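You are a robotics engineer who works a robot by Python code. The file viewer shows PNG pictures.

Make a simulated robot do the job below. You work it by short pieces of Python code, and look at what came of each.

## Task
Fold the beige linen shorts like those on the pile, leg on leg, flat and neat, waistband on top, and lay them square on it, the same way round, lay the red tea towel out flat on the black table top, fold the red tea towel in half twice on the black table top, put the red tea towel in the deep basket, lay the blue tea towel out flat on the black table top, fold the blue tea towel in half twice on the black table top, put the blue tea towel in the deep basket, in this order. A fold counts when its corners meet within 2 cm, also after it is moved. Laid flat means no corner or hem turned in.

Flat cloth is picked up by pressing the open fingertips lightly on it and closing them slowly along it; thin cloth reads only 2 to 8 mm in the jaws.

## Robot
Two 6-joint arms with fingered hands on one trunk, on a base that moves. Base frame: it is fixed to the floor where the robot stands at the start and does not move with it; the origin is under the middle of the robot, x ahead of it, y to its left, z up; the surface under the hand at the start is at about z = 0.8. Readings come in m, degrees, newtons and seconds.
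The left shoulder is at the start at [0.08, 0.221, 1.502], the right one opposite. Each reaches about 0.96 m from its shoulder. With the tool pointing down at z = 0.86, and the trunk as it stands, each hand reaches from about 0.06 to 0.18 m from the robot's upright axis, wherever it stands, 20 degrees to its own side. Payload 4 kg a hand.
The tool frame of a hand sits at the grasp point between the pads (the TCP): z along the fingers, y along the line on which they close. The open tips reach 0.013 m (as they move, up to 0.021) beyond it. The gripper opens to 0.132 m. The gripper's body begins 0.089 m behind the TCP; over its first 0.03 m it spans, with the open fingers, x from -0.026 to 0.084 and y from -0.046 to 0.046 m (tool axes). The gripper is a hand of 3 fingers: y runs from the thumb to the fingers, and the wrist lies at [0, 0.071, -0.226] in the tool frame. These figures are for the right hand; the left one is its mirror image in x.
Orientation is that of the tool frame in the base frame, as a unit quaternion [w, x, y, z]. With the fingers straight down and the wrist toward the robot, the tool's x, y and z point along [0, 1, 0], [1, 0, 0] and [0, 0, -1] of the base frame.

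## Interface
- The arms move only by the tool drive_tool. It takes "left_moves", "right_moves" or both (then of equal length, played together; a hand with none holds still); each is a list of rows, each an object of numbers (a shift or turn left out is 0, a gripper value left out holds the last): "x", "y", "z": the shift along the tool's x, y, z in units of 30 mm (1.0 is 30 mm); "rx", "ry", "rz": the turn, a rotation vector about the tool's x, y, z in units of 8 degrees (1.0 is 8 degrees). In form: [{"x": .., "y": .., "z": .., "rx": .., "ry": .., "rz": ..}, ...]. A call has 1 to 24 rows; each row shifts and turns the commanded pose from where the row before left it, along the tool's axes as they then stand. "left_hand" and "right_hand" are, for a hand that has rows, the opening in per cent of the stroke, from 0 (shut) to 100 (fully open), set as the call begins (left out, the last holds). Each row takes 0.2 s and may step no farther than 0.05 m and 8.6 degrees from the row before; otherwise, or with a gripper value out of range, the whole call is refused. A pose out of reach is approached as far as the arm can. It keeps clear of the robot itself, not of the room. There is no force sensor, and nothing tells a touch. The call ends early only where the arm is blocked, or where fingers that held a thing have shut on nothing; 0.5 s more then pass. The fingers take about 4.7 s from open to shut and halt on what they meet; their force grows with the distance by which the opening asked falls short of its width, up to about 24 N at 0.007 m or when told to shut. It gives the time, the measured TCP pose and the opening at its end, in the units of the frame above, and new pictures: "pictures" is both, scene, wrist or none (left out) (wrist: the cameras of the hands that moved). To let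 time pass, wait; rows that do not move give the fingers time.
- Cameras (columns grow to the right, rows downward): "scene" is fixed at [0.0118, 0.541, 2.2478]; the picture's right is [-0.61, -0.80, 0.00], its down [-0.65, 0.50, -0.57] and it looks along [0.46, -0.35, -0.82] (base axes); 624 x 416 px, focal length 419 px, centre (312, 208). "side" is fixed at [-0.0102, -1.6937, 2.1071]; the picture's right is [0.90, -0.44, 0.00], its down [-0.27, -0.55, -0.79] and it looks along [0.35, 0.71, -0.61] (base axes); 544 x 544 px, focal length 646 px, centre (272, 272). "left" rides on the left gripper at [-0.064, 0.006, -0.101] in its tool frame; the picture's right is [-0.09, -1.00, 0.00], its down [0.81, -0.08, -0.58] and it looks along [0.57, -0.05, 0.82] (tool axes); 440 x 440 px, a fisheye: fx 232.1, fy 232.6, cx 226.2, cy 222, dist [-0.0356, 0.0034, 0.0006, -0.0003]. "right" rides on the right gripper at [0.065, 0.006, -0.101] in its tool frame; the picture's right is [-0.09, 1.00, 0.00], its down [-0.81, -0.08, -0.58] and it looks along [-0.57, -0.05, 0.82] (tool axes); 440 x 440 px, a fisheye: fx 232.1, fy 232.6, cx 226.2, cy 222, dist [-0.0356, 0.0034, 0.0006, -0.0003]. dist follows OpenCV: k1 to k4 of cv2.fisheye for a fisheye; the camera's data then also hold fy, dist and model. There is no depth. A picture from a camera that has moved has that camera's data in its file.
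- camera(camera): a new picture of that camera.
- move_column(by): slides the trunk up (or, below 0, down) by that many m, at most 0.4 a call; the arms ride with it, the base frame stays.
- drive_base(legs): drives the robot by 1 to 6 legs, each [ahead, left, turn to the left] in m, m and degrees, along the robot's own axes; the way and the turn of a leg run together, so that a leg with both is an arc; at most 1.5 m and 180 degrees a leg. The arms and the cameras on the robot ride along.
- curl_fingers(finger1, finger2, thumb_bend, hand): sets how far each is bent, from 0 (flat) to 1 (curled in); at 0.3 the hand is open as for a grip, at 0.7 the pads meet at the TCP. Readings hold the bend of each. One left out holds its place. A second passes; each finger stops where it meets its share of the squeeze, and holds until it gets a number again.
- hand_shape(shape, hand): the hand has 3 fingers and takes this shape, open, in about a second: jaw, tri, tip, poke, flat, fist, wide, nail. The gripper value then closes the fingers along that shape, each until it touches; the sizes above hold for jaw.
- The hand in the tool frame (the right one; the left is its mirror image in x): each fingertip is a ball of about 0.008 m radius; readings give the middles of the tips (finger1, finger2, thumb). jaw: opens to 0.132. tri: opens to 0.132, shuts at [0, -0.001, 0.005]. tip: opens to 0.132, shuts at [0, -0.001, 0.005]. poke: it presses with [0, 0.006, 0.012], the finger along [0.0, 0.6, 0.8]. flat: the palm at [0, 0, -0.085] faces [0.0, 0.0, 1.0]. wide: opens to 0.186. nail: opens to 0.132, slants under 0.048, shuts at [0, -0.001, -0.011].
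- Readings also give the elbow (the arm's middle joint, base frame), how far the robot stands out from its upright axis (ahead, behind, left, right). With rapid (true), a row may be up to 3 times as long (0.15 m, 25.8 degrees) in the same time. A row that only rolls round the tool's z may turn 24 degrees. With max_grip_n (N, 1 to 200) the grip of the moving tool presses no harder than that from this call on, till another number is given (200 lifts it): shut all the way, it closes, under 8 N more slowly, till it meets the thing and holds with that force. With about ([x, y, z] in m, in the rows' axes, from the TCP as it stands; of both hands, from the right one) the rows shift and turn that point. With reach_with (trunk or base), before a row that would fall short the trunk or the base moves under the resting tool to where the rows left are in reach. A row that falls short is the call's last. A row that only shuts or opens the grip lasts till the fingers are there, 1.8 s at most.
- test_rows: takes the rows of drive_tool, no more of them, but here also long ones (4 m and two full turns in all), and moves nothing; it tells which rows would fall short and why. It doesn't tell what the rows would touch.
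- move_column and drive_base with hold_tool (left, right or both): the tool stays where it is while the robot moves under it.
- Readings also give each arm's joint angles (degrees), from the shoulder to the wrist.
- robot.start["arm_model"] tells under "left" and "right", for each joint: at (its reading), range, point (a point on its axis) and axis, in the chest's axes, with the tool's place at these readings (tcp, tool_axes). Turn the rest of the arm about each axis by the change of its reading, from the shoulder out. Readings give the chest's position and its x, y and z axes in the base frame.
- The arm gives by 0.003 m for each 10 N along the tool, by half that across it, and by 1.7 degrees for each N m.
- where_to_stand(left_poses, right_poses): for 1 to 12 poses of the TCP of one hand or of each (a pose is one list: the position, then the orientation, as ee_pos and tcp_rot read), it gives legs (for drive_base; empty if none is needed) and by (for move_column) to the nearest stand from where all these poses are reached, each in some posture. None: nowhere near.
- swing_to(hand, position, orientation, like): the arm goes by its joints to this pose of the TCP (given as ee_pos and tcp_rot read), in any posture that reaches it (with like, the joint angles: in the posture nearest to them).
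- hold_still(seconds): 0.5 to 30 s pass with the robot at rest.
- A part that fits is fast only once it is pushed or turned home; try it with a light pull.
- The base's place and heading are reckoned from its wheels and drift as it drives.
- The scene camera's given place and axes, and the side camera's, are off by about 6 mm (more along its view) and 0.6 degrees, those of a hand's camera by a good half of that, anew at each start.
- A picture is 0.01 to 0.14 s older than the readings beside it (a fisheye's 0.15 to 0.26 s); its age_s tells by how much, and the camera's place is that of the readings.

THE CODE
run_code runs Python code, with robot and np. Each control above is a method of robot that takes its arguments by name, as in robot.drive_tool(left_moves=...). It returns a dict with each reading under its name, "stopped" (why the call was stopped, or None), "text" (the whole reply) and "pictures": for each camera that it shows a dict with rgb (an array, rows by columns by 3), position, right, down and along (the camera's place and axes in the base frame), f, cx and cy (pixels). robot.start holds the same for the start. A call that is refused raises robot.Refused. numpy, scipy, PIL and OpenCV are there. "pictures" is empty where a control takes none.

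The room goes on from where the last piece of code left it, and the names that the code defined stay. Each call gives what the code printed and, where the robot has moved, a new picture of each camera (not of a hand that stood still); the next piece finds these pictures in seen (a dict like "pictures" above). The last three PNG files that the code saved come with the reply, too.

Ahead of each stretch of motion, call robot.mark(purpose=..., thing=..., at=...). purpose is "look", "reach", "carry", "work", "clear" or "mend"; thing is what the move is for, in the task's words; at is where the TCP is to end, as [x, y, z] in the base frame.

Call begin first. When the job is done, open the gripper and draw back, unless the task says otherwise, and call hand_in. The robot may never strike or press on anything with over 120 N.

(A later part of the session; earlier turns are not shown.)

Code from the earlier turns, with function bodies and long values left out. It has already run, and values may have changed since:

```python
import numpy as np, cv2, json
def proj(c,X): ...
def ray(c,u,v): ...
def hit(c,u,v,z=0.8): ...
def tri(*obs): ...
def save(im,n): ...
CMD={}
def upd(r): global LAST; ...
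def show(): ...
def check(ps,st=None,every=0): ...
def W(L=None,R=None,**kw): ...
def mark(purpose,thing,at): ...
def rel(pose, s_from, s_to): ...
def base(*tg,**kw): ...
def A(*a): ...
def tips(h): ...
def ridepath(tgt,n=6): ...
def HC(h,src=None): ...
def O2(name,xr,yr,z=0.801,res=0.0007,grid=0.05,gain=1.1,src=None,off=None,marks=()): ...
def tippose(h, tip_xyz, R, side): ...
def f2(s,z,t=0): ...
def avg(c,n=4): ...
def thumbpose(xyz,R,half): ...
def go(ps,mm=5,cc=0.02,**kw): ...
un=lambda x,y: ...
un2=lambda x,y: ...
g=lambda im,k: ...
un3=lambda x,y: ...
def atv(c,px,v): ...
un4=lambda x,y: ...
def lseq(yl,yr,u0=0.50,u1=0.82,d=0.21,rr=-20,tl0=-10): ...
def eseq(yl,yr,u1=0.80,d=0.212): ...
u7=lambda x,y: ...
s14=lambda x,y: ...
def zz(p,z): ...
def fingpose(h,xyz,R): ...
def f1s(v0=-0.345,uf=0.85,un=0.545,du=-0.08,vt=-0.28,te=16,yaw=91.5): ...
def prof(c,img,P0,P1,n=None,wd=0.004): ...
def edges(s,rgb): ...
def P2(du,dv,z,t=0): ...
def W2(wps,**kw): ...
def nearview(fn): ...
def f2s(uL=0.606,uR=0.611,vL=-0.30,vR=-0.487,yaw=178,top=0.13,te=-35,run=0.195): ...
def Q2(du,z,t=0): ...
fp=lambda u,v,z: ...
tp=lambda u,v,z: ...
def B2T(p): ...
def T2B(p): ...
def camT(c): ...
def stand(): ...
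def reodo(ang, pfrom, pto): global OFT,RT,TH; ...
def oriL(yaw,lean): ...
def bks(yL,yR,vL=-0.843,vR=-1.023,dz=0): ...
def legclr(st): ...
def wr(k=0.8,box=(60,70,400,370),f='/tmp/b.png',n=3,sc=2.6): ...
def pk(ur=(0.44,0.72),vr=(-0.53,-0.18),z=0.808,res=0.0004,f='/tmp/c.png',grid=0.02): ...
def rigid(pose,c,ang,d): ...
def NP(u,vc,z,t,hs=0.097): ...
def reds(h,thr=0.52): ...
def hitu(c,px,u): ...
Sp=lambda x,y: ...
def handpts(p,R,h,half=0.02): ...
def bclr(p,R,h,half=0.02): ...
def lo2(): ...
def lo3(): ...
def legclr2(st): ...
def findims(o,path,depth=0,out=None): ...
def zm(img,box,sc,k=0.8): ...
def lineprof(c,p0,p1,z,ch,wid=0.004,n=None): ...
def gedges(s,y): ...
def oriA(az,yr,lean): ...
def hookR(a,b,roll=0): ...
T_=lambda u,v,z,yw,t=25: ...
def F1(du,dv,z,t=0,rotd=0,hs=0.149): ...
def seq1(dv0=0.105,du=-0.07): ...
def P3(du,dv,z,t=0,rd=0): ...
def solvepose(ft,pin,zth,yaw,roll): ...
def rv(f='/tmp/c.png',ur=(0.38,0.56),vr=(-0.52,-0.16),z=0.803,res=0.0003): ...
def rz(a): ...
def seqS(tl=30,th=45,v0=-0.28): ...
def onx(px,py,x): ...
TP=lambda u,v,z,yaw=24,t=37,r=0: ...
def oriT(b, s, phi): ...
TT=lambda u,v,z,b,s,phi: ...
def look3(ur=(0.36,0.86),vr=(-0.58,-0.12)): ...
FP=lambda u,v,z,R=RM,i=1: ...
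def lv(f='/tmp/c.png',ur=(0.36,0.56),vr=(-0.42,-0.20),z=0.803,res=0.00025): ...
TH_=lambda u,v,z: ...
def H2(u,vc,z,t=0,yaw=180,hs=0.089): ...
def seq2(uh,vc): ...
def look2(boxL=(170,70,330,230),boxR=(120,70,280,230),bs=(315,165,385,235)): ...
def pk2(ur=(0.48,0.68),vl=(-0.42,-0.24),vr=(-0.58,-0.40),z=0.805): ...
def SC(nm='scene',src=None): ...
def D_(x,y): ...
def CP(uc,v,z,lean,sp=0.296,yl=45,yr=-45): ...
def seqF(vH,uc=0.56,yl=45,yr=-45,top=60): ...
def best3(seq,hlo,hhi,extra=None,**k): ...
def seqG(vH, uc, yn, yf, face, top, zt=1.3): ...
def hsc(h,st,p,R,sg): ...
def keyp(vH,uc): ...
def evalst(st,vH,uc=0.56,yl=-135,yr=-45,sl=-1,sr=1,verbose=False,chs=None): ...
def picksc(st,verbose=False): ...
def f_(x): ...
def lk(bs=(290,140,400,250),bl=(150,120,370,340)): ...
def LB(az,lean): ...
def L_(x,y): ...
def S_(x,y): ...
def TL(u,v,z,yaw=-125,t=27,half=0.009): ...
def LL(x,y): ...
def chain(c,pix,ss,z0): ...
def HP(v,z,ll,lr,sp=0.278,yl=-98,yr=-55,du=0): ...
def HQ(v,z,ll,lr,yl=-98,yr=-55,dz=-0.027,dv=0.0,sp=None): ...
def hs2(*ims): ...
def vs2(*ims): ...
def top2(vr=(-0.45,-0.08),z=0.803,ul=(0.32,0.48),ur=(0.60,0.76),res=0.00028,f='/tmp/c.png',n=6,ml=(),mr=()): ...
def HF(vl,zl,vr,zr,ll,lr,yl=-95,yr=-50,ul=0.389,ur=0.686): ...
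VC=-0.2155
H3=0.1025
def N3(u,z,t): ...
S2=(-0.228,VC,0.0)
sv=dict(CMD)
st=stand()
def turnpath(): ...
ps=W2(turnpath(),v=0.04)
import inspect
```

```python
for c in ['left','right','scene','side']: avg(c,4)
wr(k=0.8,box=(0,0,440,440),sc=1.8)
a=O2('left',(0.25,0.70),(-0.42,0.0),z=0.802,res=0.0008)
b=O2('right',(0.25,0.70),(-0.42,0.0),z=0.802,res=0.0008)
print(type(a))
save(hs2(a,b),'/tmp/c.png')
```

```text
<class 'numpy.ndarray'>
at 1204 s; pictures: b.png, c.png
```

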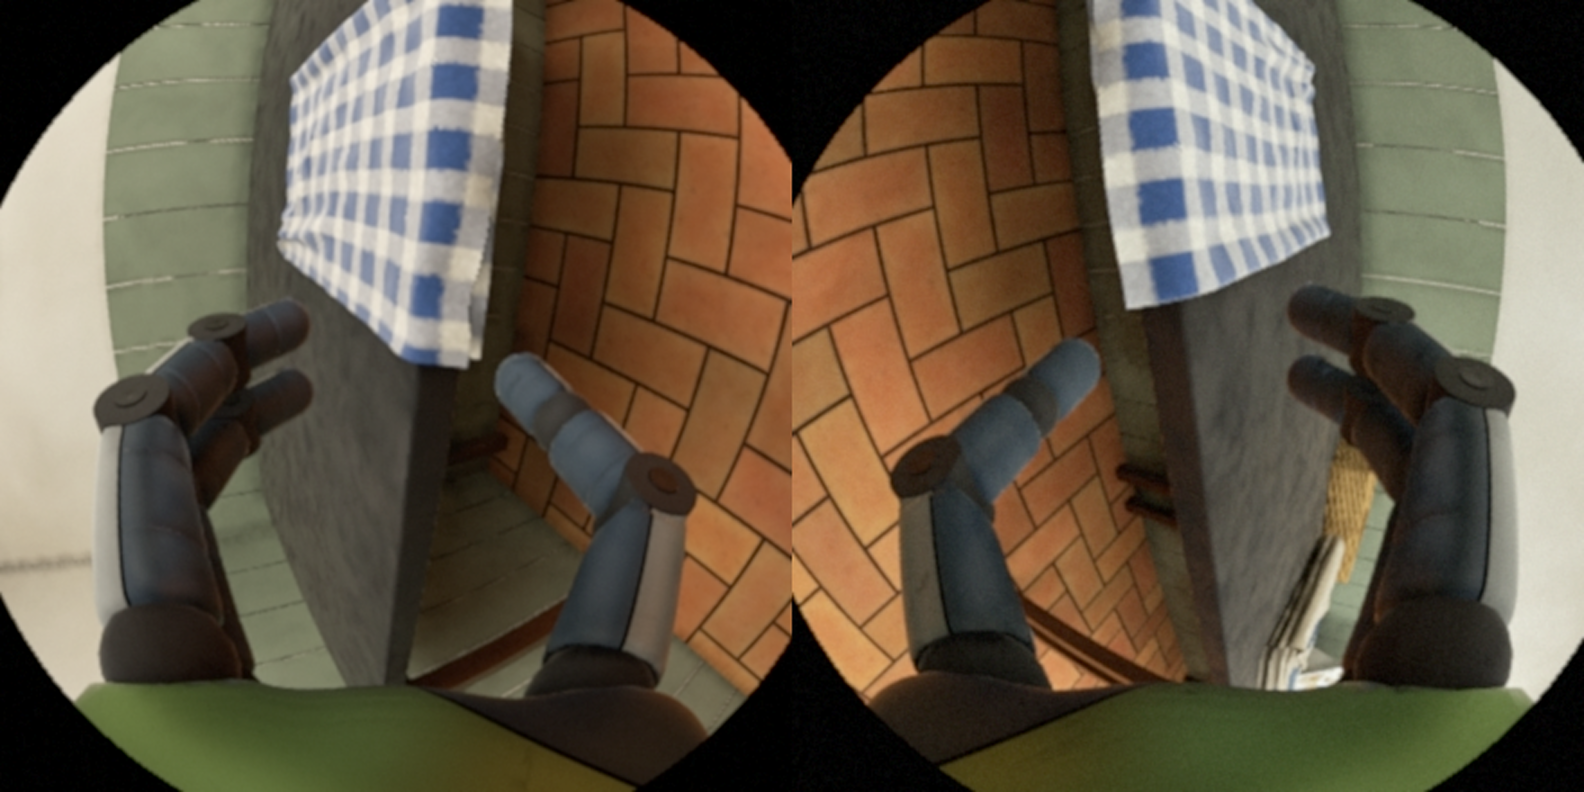

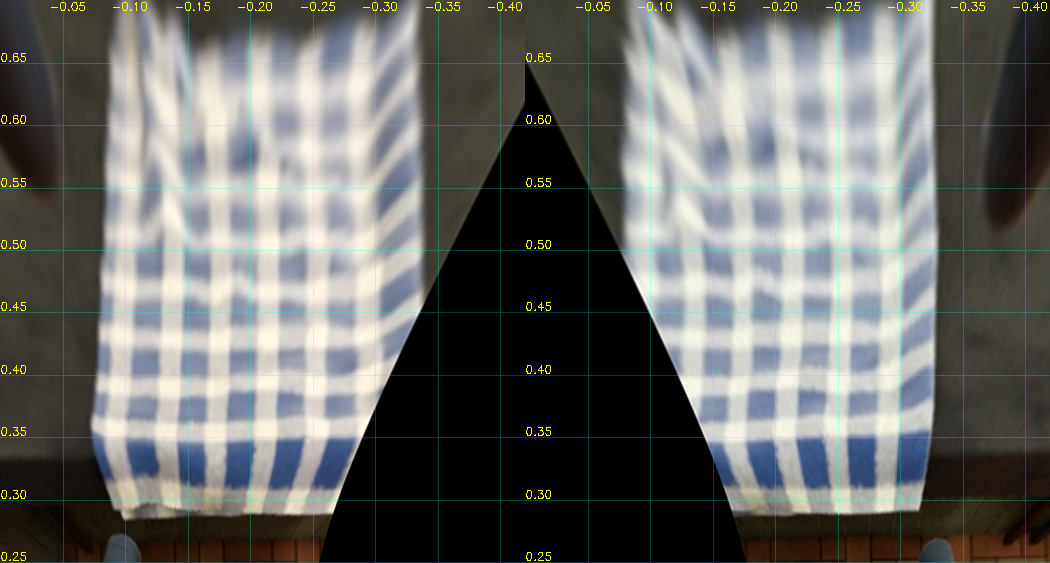

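```python
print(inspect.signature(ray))
try:
    print(HC('left').keys())
except Exception as e: print(e)
iL=avg('left',4); iR=avg('right',4)
print(type(iL))
from PIL import Image, ImageDraw
def gridz(img,box,sc,k=0.8):
    a=zm(img,box,sc,k)
    im=Image.fromarray(np.asarray(a).astype(np.uint8)); d=ImageDraw.Draw(im)
    for x in range((box[0]//10+1)*10,box[2],10):
        d.line([((x+0.5-box[0])*sc,0),((x+0.5-box[0])*sc,8)],fill=(255,255,0)); d.text(((x+0.5-box[0])*sc+2,8),str(x),fill=(255,255,0))
    for y in range((box[1]//10+1)*10,box[3],10):
        d.line([(0,(y+0.5-box[1])*sc),(8,(y+0.5-box[1])*sc)],fill=(255,255,0)); d.text((10,(y+0.5-box[1])*sc-5),str(y),fill=(255,255,0))
    return np.array(im)
a=gridz(seen['left']['rgb'],(200,0,320,220),5); b=gridz(seen['right']['rgb'],(140,0,260,220),5)
save(hs2(a,b),'/tmp/c.png')
```

```text
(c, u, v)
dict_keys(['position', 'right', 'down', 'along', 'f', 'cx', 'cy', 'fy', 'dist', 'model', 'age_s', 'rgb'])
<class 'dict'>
at 1204 s; pictures: c.png
```

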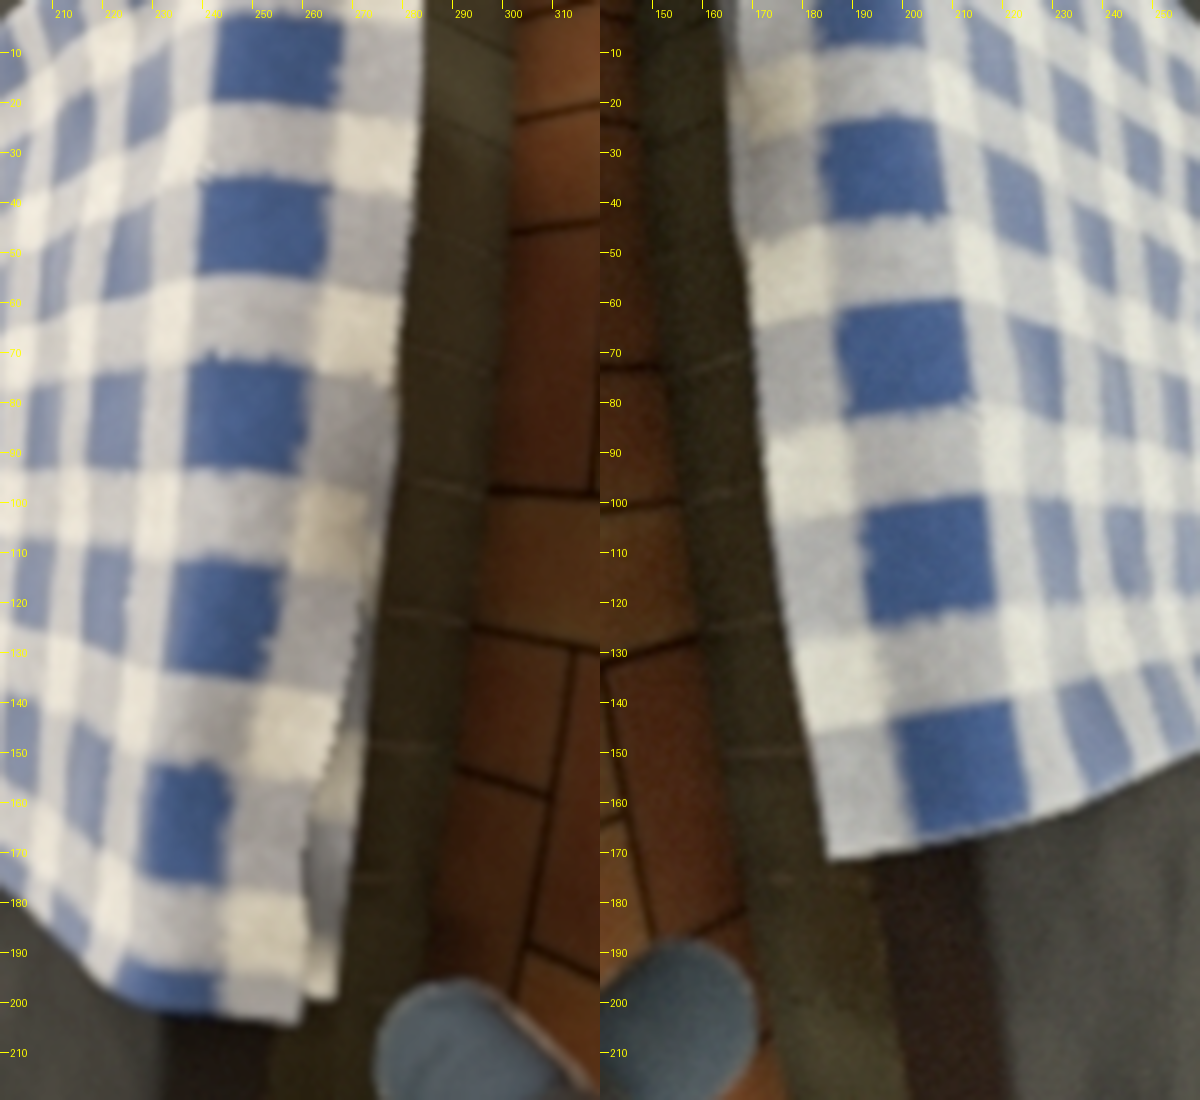

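```python
L_=HC('left'); R_=HC('right')
print(tri((L_,263.5,56.5),(R_,187,62.5)))
print(tri((L_,265,37),(R_,189,83)))
print('edge',tri((L_,280.5,58),(R_,170,65)))
print('edge',tri((L_,282,39),(R_,171.5,86)))
print('top of col',tri((L_,238.5,54),(R_,212,59)))
print('S5 low',tri((L_,266,21),(R_,192,101)))
print('S5 edge',tri((L_,283,23),(R_,174,104)))
# intersections with plane u=const for the corners
def hitu(c,x,y,u):
    o,d=c['position'],ray(c,x,y)
    d=np.array(d); 
    if d.ndim>1 or len(d)==2: o,d=d
    o=np.array(o); t=(u-o[0])/d[0]; return o+t*d
print(L_['position'],R_['position'])
for nm,c,x,y in [('top corner',L_,259.5,204.5),('bot corner',L_,266.5,199),('crease corner',R_,185,171)]:
    for u in (0.31,0.32,0.33):
        print(nm,np.round(hitu(c,x,y,u),4))
print('table top edge',hit(L_,232,210,0.8),hit(R_,216,180,0.8))
```

```text
(array([ 0.32797937, -0.21954851,  0.78870735]), [0.0002, 0.0002])
(array([ 0.32753711, -0.24035064,  0.78911381]), [0.0, 0.0])
edge (array([ 0.31742916, -0.21994411,  0.77764743]), [0.0, 0.0])
edge (array([ 0.31814396, -0.2407171 ,  0.77667602]), [0.0003, 0.0003])
top of col (array([ 0.33978327, -0.21914793,  0.8077437 ]), [0.0003, 0.0003])
S5 low (array([ 0.32671828, -0.25811232,  0.79048215]), [0.0003, 0.0003])
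S5 edge (array([ 0.31711381, -0.25841436,  0.77790627]), [0.0001, 0.0001])
[ 0.15594816 -0.16114743  0.91520726] [ 0.15526375 -0.27107837  0.91893071]
top corner [ 0.31   -0.0815  0.787 ]
top corner [ 0.32   -0.0764  0.7786]
top corner [ 0.33   -0.0712  0.7703]
bot corner [ 0.31   -0.0863  0.7795]
bot corner [ 0.32   -0.0814  0.7707]
bot corner [ 0.33   -0.0766  0.7619]
crease corner [ 0.31   -0.3203  0.7861]
crease corner [ 0.32   -0.3235  0.7775]
crease corner [ 0.33   -0.3267  0.7689]
table top edge [ 0.3355746  -0.06649999  0.8       ] [ 0.33753503 -0.33703506  0.8       ]
at 1204 s; pictures: none, as the robot has not moved
```

```python
reodo(0,(0.34,-0.20),(0.34,-0.218)); show()
VC=-0.2205
ps=W2([N3(0.265,0.812,71),N3(0.297,0.792,75),N3(0.333,0.792,75)],v=0.08)
print(len(ps), type(ps)); print(check(ps))
print(N3(0.333,0.792,75))
```

```text
t 1203.5 stand [-0.219, -0.237, 0.3, 1.453]
left [0.2495, -0.1307, 0.8597] (-7.2, 62.2, -1.7) cmd-meas [0.5, -0.3, 0.3] w 0.0557 bend [0.53, 0.53, 0.53] q [-20.6, -21.0, 0.0, 107.0, -2.0, -63.7, 14.6]
right [0.2497, -0.3355, 0.8601] (7.1, 62.2, 1.7) cmd-meas [0.3, -0.5, -0.1] w 0.055 bend [0.53, 0.53, 0.53] q [-21.8, -20.7, 0.0, 106.9, -2.3, -63.8, 16.1]
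2 <class 'dict'>
rows 4 margin (44.3, 'left', 0, [-20.0, -22.0, 102.0, -3.0, -55.0, 14.0]) clear (0.135, 0) jump 14 minj4 77
(44.3, 0.135, np.float64(14.379714576765764))
((array([ 0.333, -0.118,  0.792]), array([[ 0.13443089,  0.25881905,  0.9565255 ],
       [ 0.99026807,  0.        , -0.1391731 ],
       [-0.03602065,  0.96592583, -0.25630024]])), (array([ 0.333, -0.323,  0.792]), array([[-0.13443089,  0.25881905,  0.9565255 ],
       [ 0.99026807,  0.        ,  0.1391731 ],
       [ 0.03602065,  0.96592583, -0.25630024]])))
at 1204 s; pictures: none, as the robot has not moved
```

```python
for v in (0.08,0.03,0.015):
    ps=W2([N3(0.265,0.812,71),N3(0.297,0.792,75),N3(0.333,0.792,75)],v=v)
    print(v,[(np.round(p[0][[0,2]],3).tolist()) for p in ps['left']])
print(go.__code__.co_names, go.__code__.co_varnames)
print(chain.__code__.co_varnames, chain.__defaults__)
```

```text
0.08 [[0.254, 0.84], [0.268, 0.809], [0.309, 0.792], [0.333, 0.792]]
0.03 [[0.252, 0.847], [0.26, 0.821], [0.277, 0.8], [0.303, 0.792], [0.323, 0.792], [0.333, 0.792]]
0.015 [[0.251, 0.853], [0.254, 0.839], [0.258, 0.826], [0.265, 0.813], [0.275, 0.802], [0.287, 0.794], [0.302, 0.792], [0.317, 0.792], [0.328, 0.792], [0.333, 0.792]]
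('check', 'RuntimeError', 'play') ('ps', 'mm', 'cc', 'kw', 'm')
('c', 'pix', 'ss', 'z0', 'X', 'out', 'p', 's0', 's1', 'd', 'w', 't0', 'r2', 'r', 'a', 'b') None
at 1204 s; pictures: none, as the robot has not moved
```

```python
mark('reach','overhanging edge of the blue tea towel',[0.333,-0.118,0.792])
ps=W2([N3(0.265,0.812,71),N3(0.297,0.792,75),N3(0.333,0.792,75)],v=0.015)
go(ps); show()
print(tips('left')); print(tips('right'))
wr(k=0.8,box=(100,60,400,360),sc=2.6)
```

```text
rows 10 margin (41.4, 'left', 0, [-21.0, -22.0, 106.0, -2.0, -60.0, 15.0]) clear (0.135, 1) jump 7 minj4 77
t 1206.0 stand [-0.219, -0.237, 0.3, 1.453]
left [0.3327, -0.1175, 0.7919] (-8.0, 75.3, -0.5) cmd-meas [0.3, -0.5, 0.1] w 0.0557 bend [0.53, 0.53, 0.53] q [-14.5, -9.4, 0.0, 78.3, -3.8, -33.7, 9.7]
right [0.3328, -0.3226, 0.7926] (7.7, 75.2, 0.5) cmd-meas [0.2, -0.4, -0.6] w 0.055 bend [0.53, 0.53, 0.53] q [-20.7, -8.0, 0.0, 77.1, -10.6, -34.8, 20.6]
[[ 0.34532981 -0.13014959  0.82494317]
 [ 0.34808517 -0.10624294  0.82331214]
 [ 0.3270921  -0.11718399  0.75458431]]
[[ 0.34518318 -0.31003083  0.82631997]
 [ 0.3477911  -0.33387137  0.82516767]
 [ 0.32724688 -0.32200056  0.75558176]]
at 1206 s; pictures: scene, right, left, side, b.png
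```

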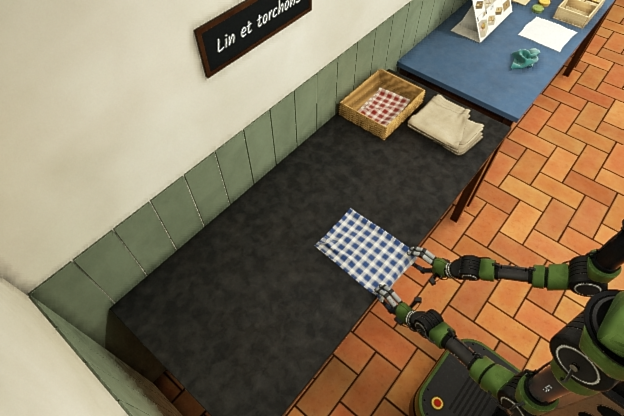

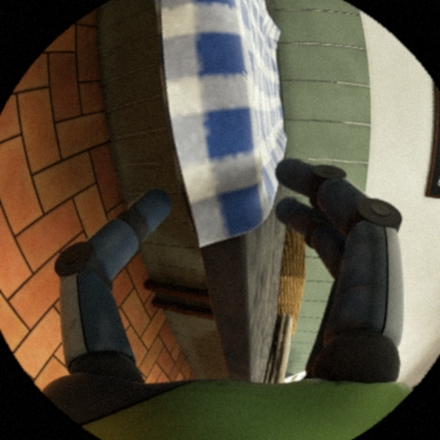

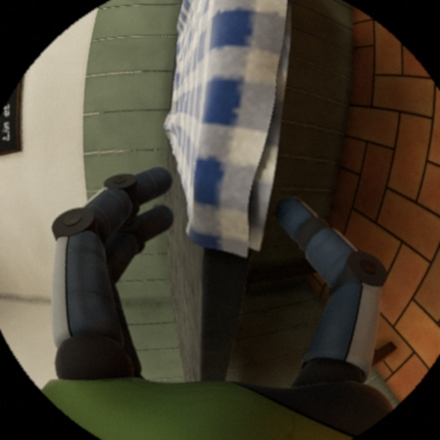

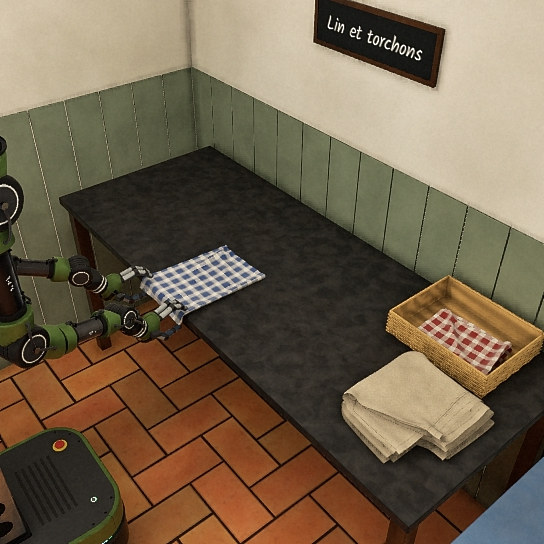

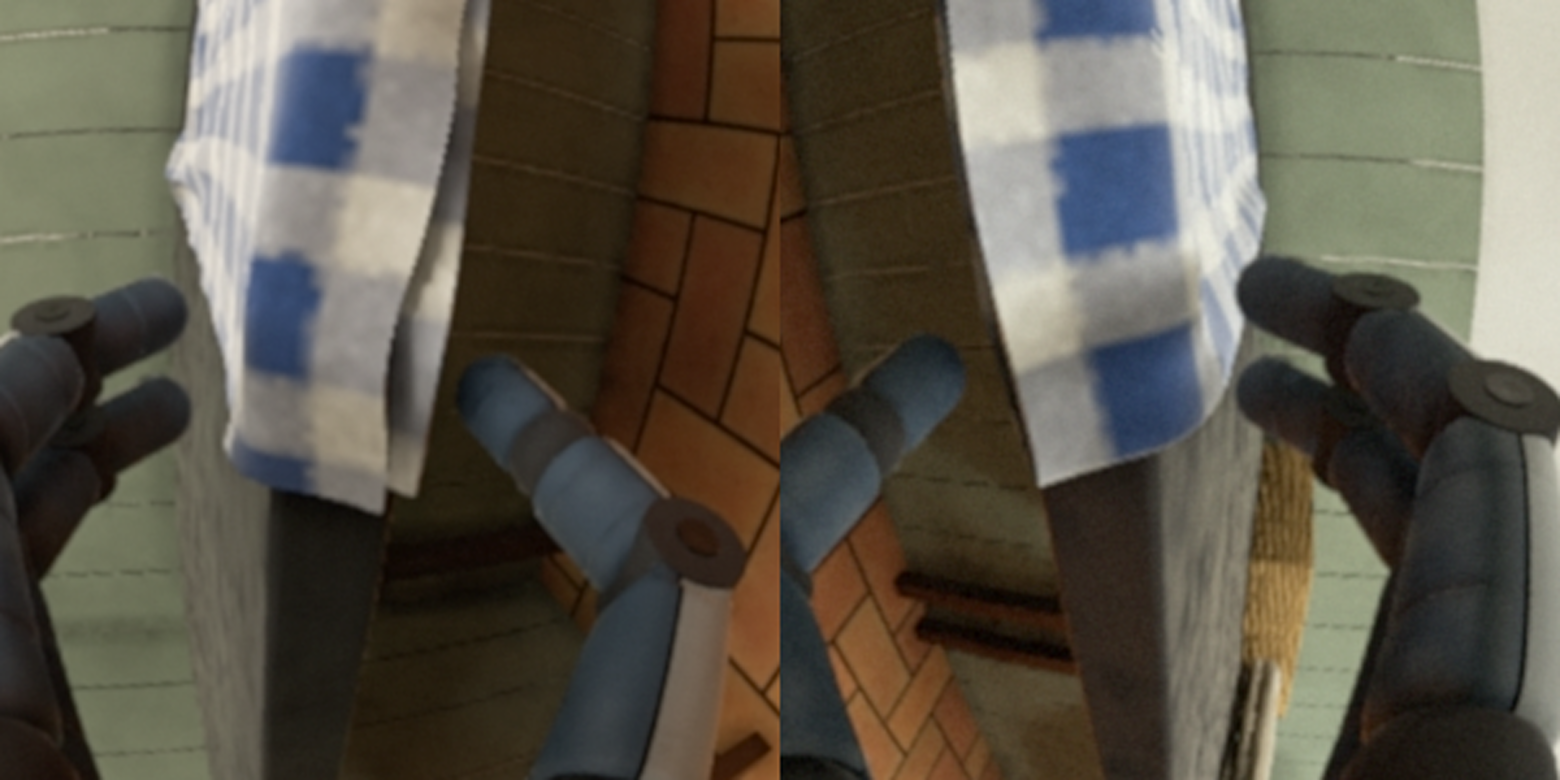

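```python
import copy
L0=copy.deepcopy(L_); R0=copy.deepcopy(R_)
L0['position']=np.array(L0['position'])+[0,-0.018,0]; R0['position']=np.array(R0['position'])+[0,-0.018,0]
Ln=HC('left'); Rn=HC('right')
print('top corner',tri((L0,259.5,204.5),(Ln,247.6,256.8)))
print('bot corner',tri((L0,266.5,199),(Ln,259.5,250.7)))
print('crease corner',tri((R0,185,171),(Rn,199.5,246.8)))
print(Ln['position'],Rn['position'])
# table edge: rays to upper and lower edge
for c,pts in [(Ln,[(202.5,275),(246,275)]),(Rn,[(246.5,275),(207,275)])]:
    for x,y in pts:
        print(np.round(hitu(c,x,y,0.337),4))
```

```text
top corner (array([ 0.31839652, -0.09585802,  0.78063544]), [0.0007, 0.0007])
bot corner (array([ 0.31268626, -0.10343633,  0.77766667]), [0.0005, 0.0005])
crease corner (array([ 0.31427915, -0.33906074,  0.78342162]), [0.0009, 0.0009])
[ 0.22859637 -0.16552119  0.82459396] [ 0.22788368 -0.27578105  0.82813533]
[ 0.337  -0.0712  0.8005]
[ 0.337  -0.0671  0.771 ]
[ 0.337  -0.3736  0.8018]
[ 0.337  -0.3777  0.7743]
at 1206 s; pictures: none, as the robot has not moved
```

```python
mark('reach','near edge of the blue tea towel, both layers',[0.325,-0.118,0.81])
a=N3(0.333,0.792,75); b=N3(0.3245,0.811,75)
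ps={'left':[], 'right':[]}
for i in range(1,11):
    s=i/10
    p=N3(0.333+(0.3245-0.333)*s,0.792+(0.811-0.792)*s,75)
    ps['left'].append(p[0]); ps['right'].append(p[1])
go(ps,lh=0,rh=0); show()
print(tips('left')); print(tips('right'))
wr(k=0.8,box=(100,60,400,360),sc=2.6)
```

```text
rows 10 margin (53.6, 'left', 9, [-15.0, -12.0, 84.0, -4.0, -36.0, 11.0]) clear (0.135, 0) jump 1 minj4 78
t 1208.5 stand [-0.219, -0.237, 0.3, 1.453]
left [0.3242, -0.1178, 0.8114] (-8.0, 75.3, -0.5) cmd-meas [0.3, -0.2, -0.4] w 0.0109 bend [0.72, 0.72, 0.6] q [-15.0, -11.9, 0.0, 84.1, -3.9, -37.1, 10.0]
right [0.3241, -0.322, 0.8113] (7.6, 75.1, 0.5) cmd-meas [0.4, -1.0, -0.3] w 0.0 bend [0.7, 0.71, 0.69] q [-21.4, -10.4, 0.0, 82.9, -10.4, -38.2, 20.7]
[[ 0.32931174 -0.13008217  0.8122024 ]
 [ 0.33272741 -0.10618876  0.8127481 ]
 [ 0.32076939 -0.11829567  0.78436346]]
[[ 0.32960416 -0.30963499  0.81611658]
 [ 0.3340351  -0.33318369  0.81353291]
 [ 0.3263873  -0.32186125  0.79764633]]
at 1209 s; pictures: scene, right, left, side, b.png
```

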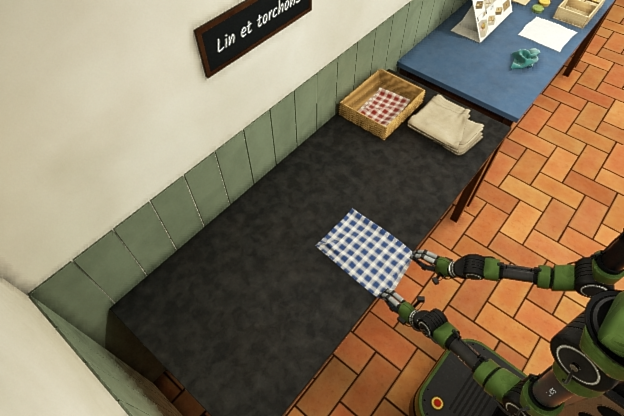

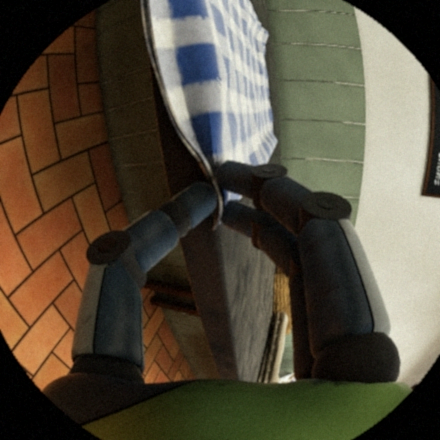

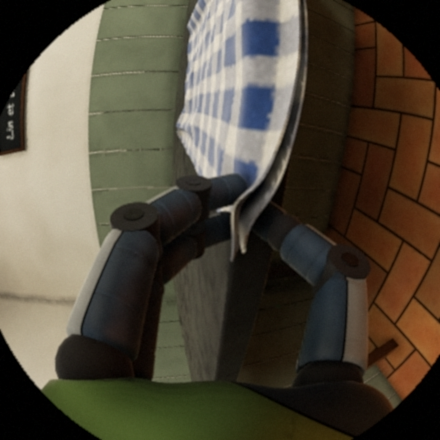

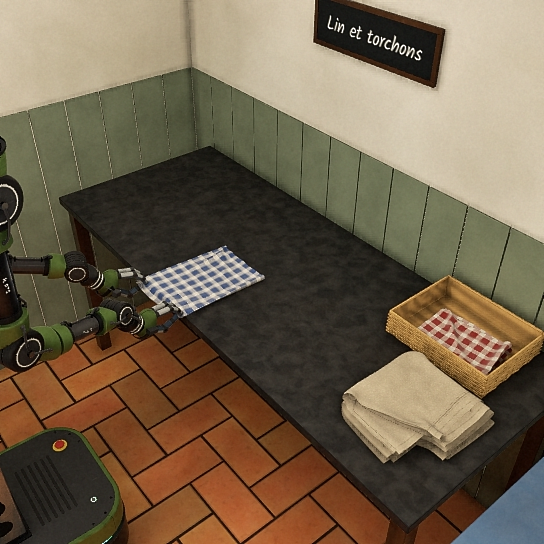

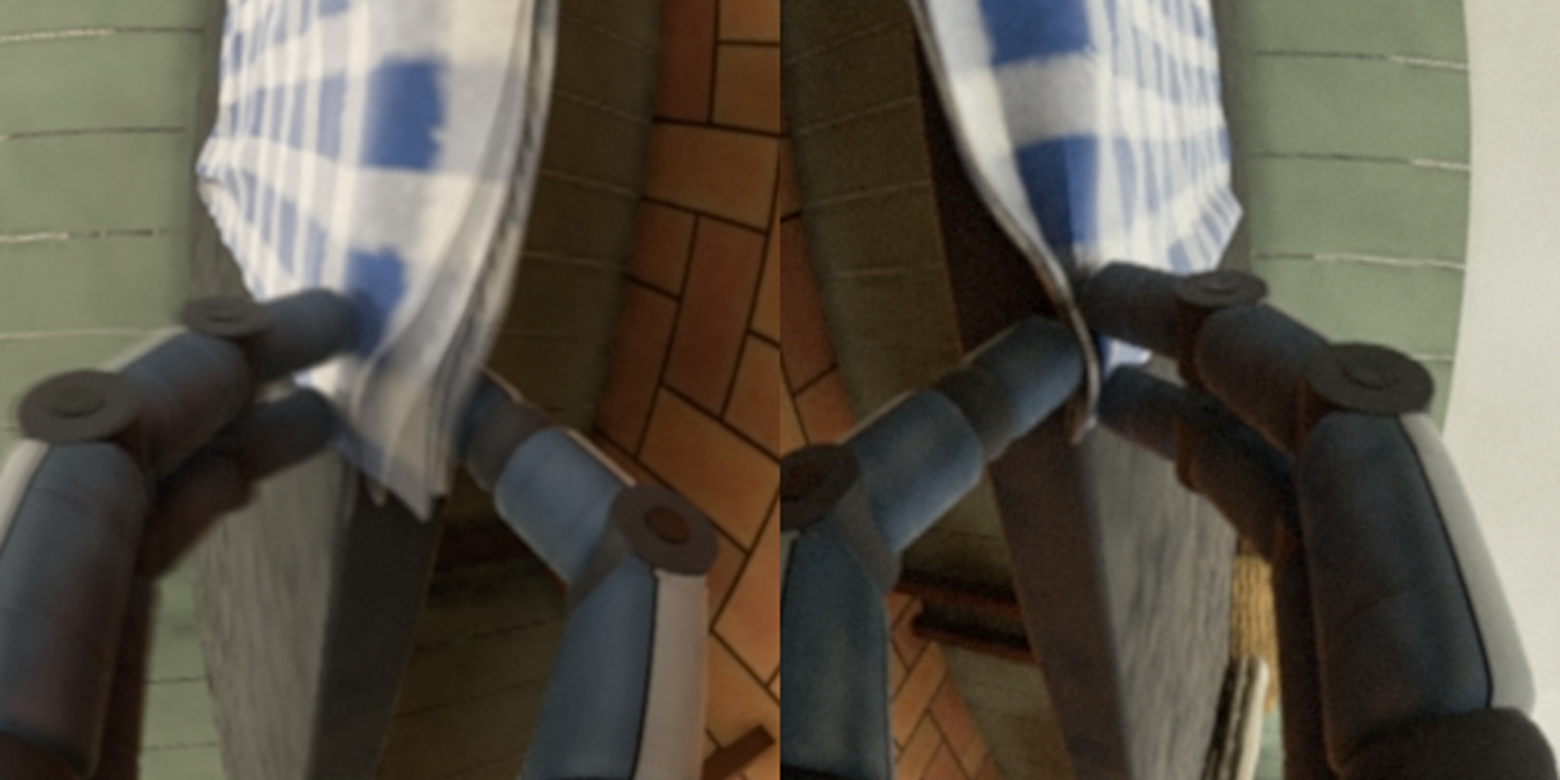

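```python
upd(robot.hold_still(seconds=0.7)); show()
print(tips('left')); print(tips('right'))
wr(k=0.7,box=(150,110,330,290),sc=4.2)
```

```text
t 1209.9 stand [-0.219, -0.237, 0.3, 1.453]
left [0.324, -0.1177, 0.8115] (-8.0, 75.3, -0.5) cmd-meas [0.5, -0.3, -0.5] w 0.008 bend [0.75, 0.74, 0.62] q [-15.0, -11.9, 0.0, 84.2, -4.0, -37.1, 10.0]
right [0.3238, -0.3221, 0.8113] (7.6, 75.1, 0.5) cmd-meas [0.7, -0.9, -0.3] w 0.0 bend [0.71, 0.71, 0.69] q [-21.4, -10.4, 0.0, 82.9, -10.4, -38.2, 20.7]
[[ 0.32446399 -0.13004574  0.80898475]
 [ 0.32826252 -0.10606899  0.80777363]
 [ 0.32144565 -0.11779804  0.79540633]]
[[ 0.32929819 -0.30971489  0.81611658]
 [ 0.33365882 -0.33307862  0.81375839]
 [ 0.32601401 -0.32188093  0.79859598]]
at 1210 s; pictures: scene, side, b.png
```

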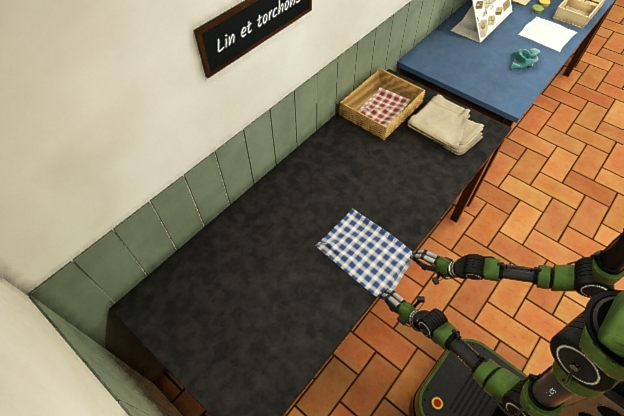

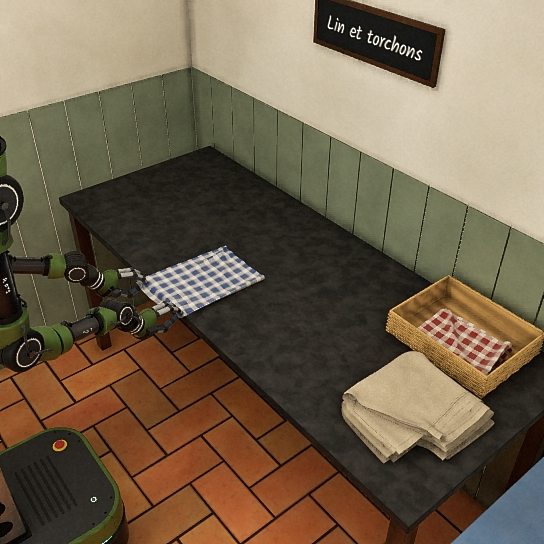

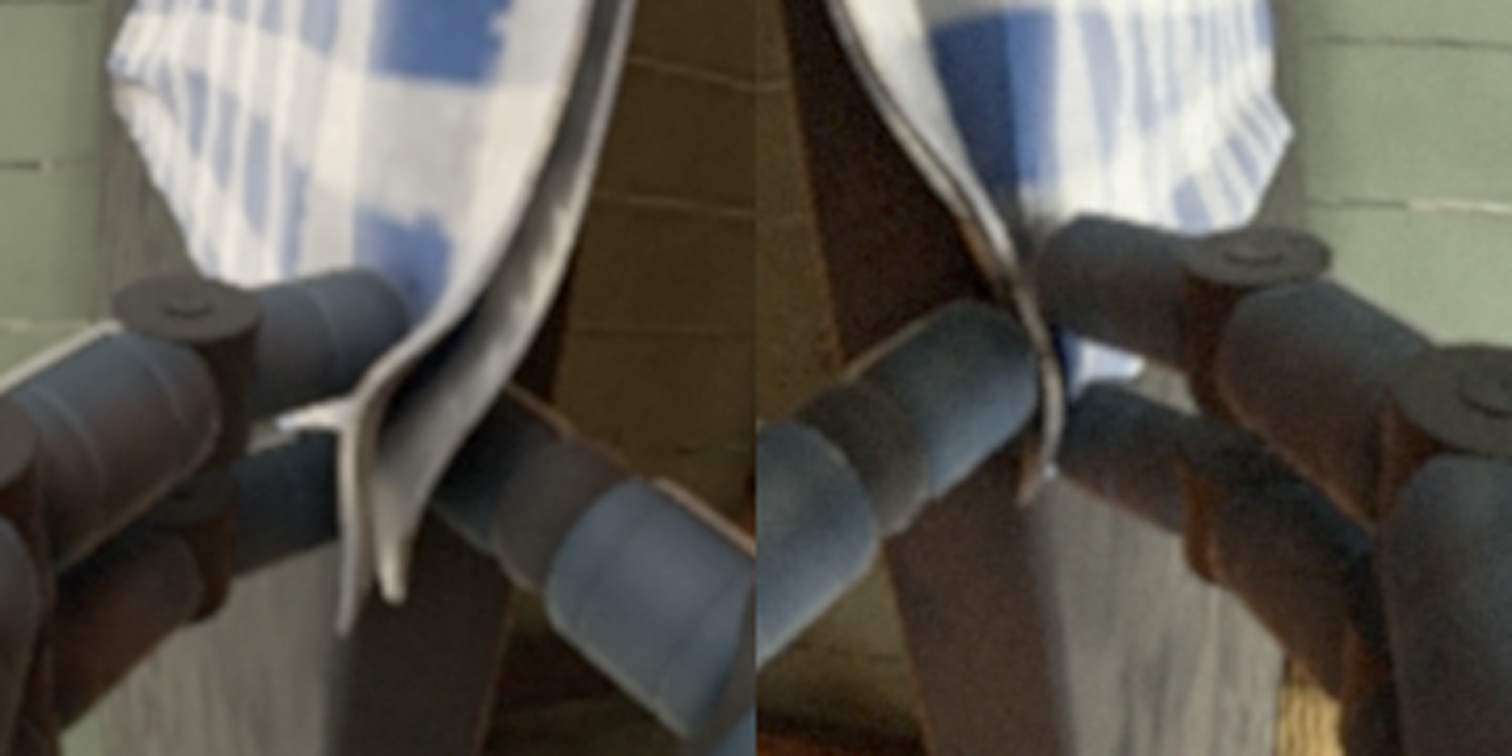

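```python
upd(robot.curl_fingers(finger1=0.76,finger2=0.76,thumb_bend=0.715,hand='right'))
upd(robot.curl_fingers(finger1=0.78,finger2=0.78,thumb_bend=0.70,hand='left'))
upd(robot.hold_still(seconds=0.6)); show()
def gaps(h):
    t=tips(h); return np.round([np.linalg.norm(t[0]-t[2]),np.linalg.norm(t[1]-t[2])],4)
for h in ('left','right'): print(tips(h),gaps(h))
wr(k=0.7,box=(150,110,330,290),sc=4.2)
```

```text
t 1213.4 stand [-0.218, -0.237, 0.3, 1.453]
left [0.3242, -0.1179, 0.8114] (-7.9, 75.3, -0.5) cmd-meas [0.3, -0.1, -0.4] w 0.0035 bend [0.76, 0.76, 0.69] q [-15.0, -11.9, 0.0, 84.1, -3.9, -37.1, 10.1]
right [0.324, -0.3219, 0.8113] (7.6, 75.1, 0.5) cmd-meas [0.5, -1.1, -0.3] w 0.0043 bend [0.74, 0.74, 0.69] q [-21.4, -10.4, 0.0, 82.9, -10.3, -38.2, 20.6]
[[ 0.31939359 -0.13014586  0.81104701]
 [ 0.32241462 -0.10582451  0.81073775]
 [ 0.32624754 -0.11933666  0.79617339]] [0.0196 0.0202]
[[ 0.32284018 -0.31052857  0.81336253]
 [ 0.32600371 -0.33343599  0.81368243]
 [ 0.32549219 -0.32193346  0.79733801]] [0.0198 0.02  ]
at 1213 s; pictures: scene, right, left, side, b.png
```

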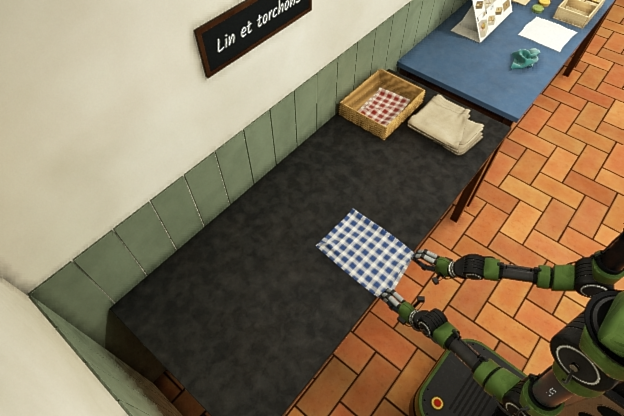

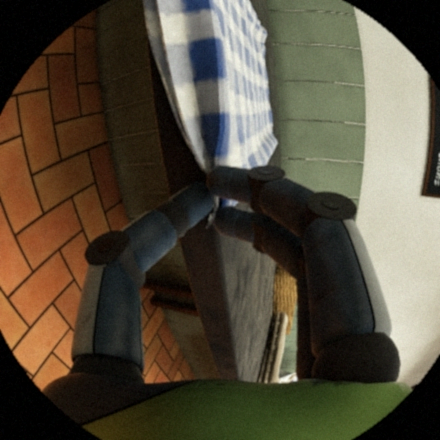

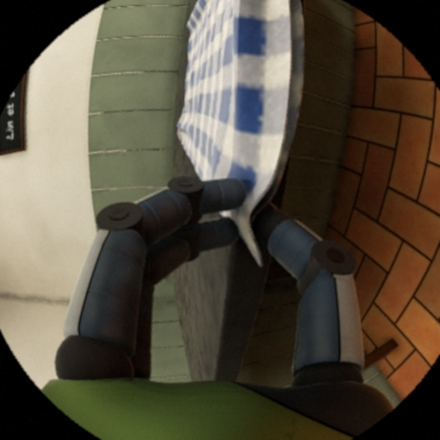

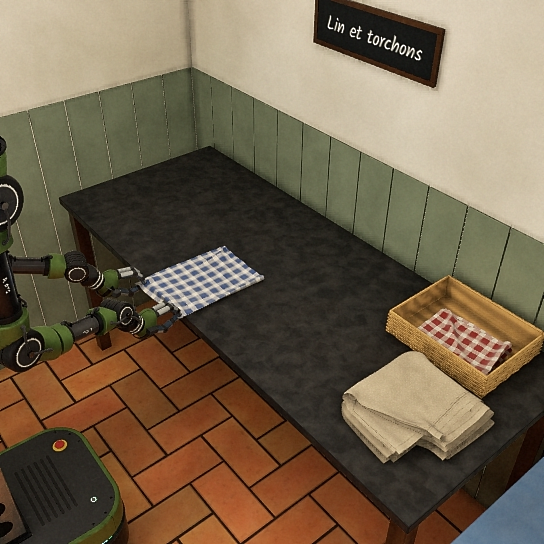

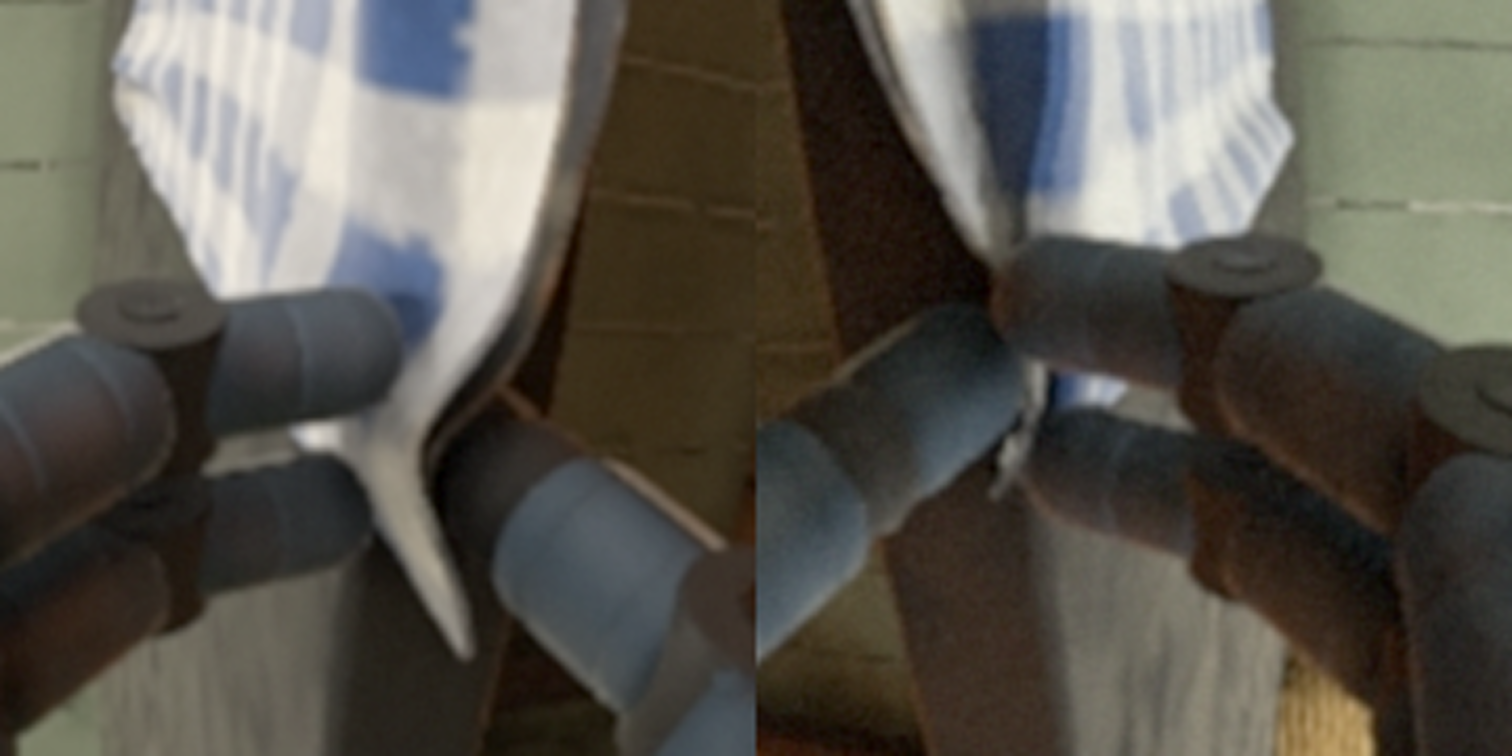

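```python
avg('right',8); Rn=HC('right'); avg('left',8); Ln=HC('left')
def hitv(c,x,y,v):
    o,d=c['position'],ray(c,x,y)
    d=np.array(d); 
    if d.ndim>1 or len(d)==2: o,d=d
    o=np.array(o); t=(v-o[1])/d[1]; return o+t*d
for v in (-0.33,-0.335,-0.34,-0.345): print(v,np.round(hitv(Rn,207.6,228.3,v),4))
for v in (-0.09,-0.095,-0.10,-0.105): print(v,np.round(hitv(Ln,261.5,267,v),4))
for t in tips('right'): print(proj(Rn,t))
a=gridz(Rn['rgb'],(140,60,280,250),6,k=0.6); b=gridz(Ln['rgb'],(180,80,320,270),6,k=0.6)
save(hs2(b,a),'/tmp/c.png')
```

```text
-0.33 [ 0.311  -0.33    0.8063]
-0.335 [ 0.3194 -0.335   0.8026]
-0.34 [ 0.3278 -0.34    0.7989]
-0.345 [ 0.3362 -0.345   0.7952]
-0.09 [ 0.3087 -0.09    0.792 ]
-0.095 [ 0.3028 -0.095   0.7954]
-0.1 [ 0.297  -0.1     0.7988]
-0.105 [ 0.2912 -0.105   0.8023]
[224.18461254 182.80545915]
[230.30629482 221.01876752]
[199.32286866 201.24969775]
at 1213 s; pictures: c.png
```

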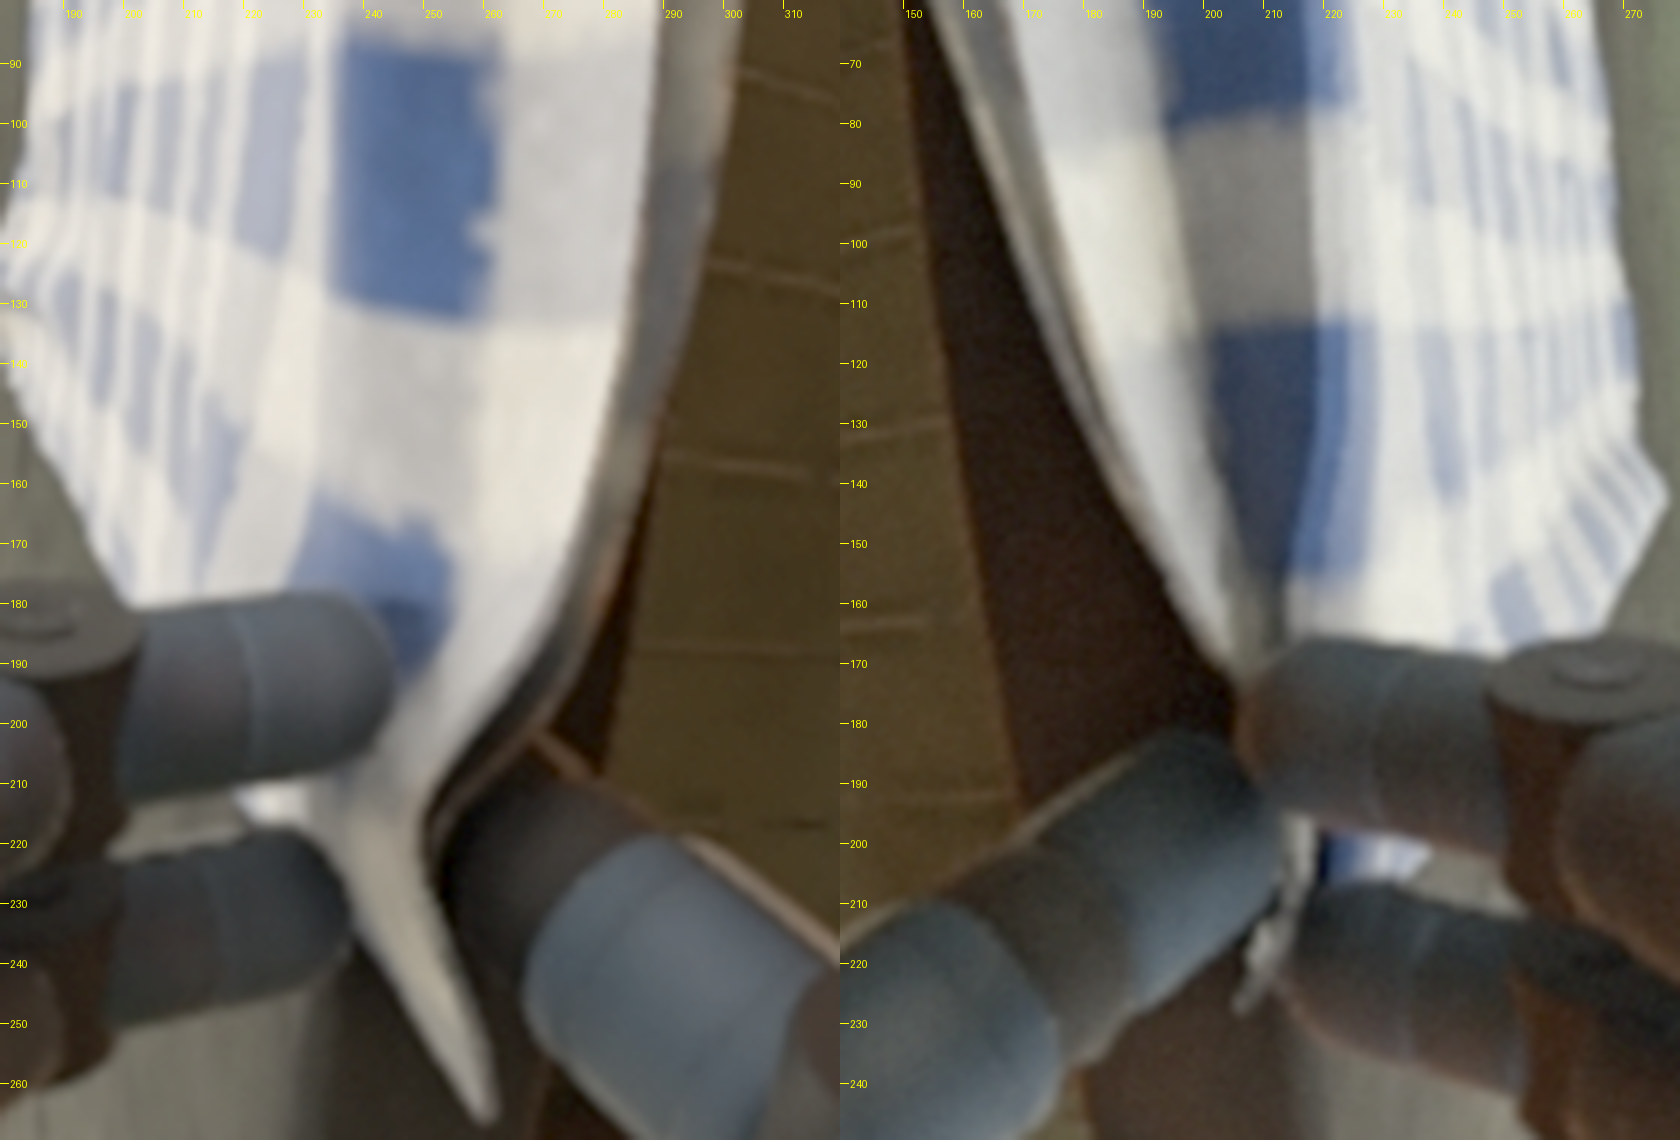

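```python
mark('mend','right bite on the blue tea towel, too shallow',[0.301,-0.323,0.817])
ps=W(R=[N3(0.3015,0.817,75)[1]],v=0.006)
go(ps); show()
print(tips('right'),gaps('right'))
avg('right',6); Rn=HC('right'); avg('left',4); Ln=HC('left')
a=gridz(Rn['rgb'],(140,60,300,280),5,k=0.6); b=gridz(Ln['rgb'],(160,60,320,280),5,k=0.6)
save(hs2(b,a),'/tmp/c.png')
```

```text
rows 6 margin (51.3, 'right', 5, [-23.0, -15.0, 87.0, -12.0, -38.0, 23.0]) clear (0.135, 0) jump 1 minj4 84
t 1214.9 stand [-0.218, -0.237, 0.3, 1.453]
left [0.3241, -0.1178, 0.8113] (-7.9, 75.2, -0.5) cmd-meas [0.4, -0.2, -0.3] w 0.0035 bend [0.76, 0.76, 0.69] q [-15.0, -11.9, 0.0, 84.1, -3.9, -37.1, 10.0]
right [0.3017, -0.3226, 0.8175] (7.6, 75.1, 0.5) cmd-meas [-0.2, -0.4, -0.5] w 0.0022 bend [0.75, 0.75, 0.7] q [-23.1, -13.8, 0.0, 87.0, -11.7, -39.1, 23.0]
[[ 0.29878085 -0.31082243  0.81784814]
 [ 0.30208953 -0.33449895  0.817636  ]
 [ 0.30470598 -0.32141697  0.8051034 ]] [0.0176 0.0183]
at 1215 s; pictures: scene, right, side, c.png
```

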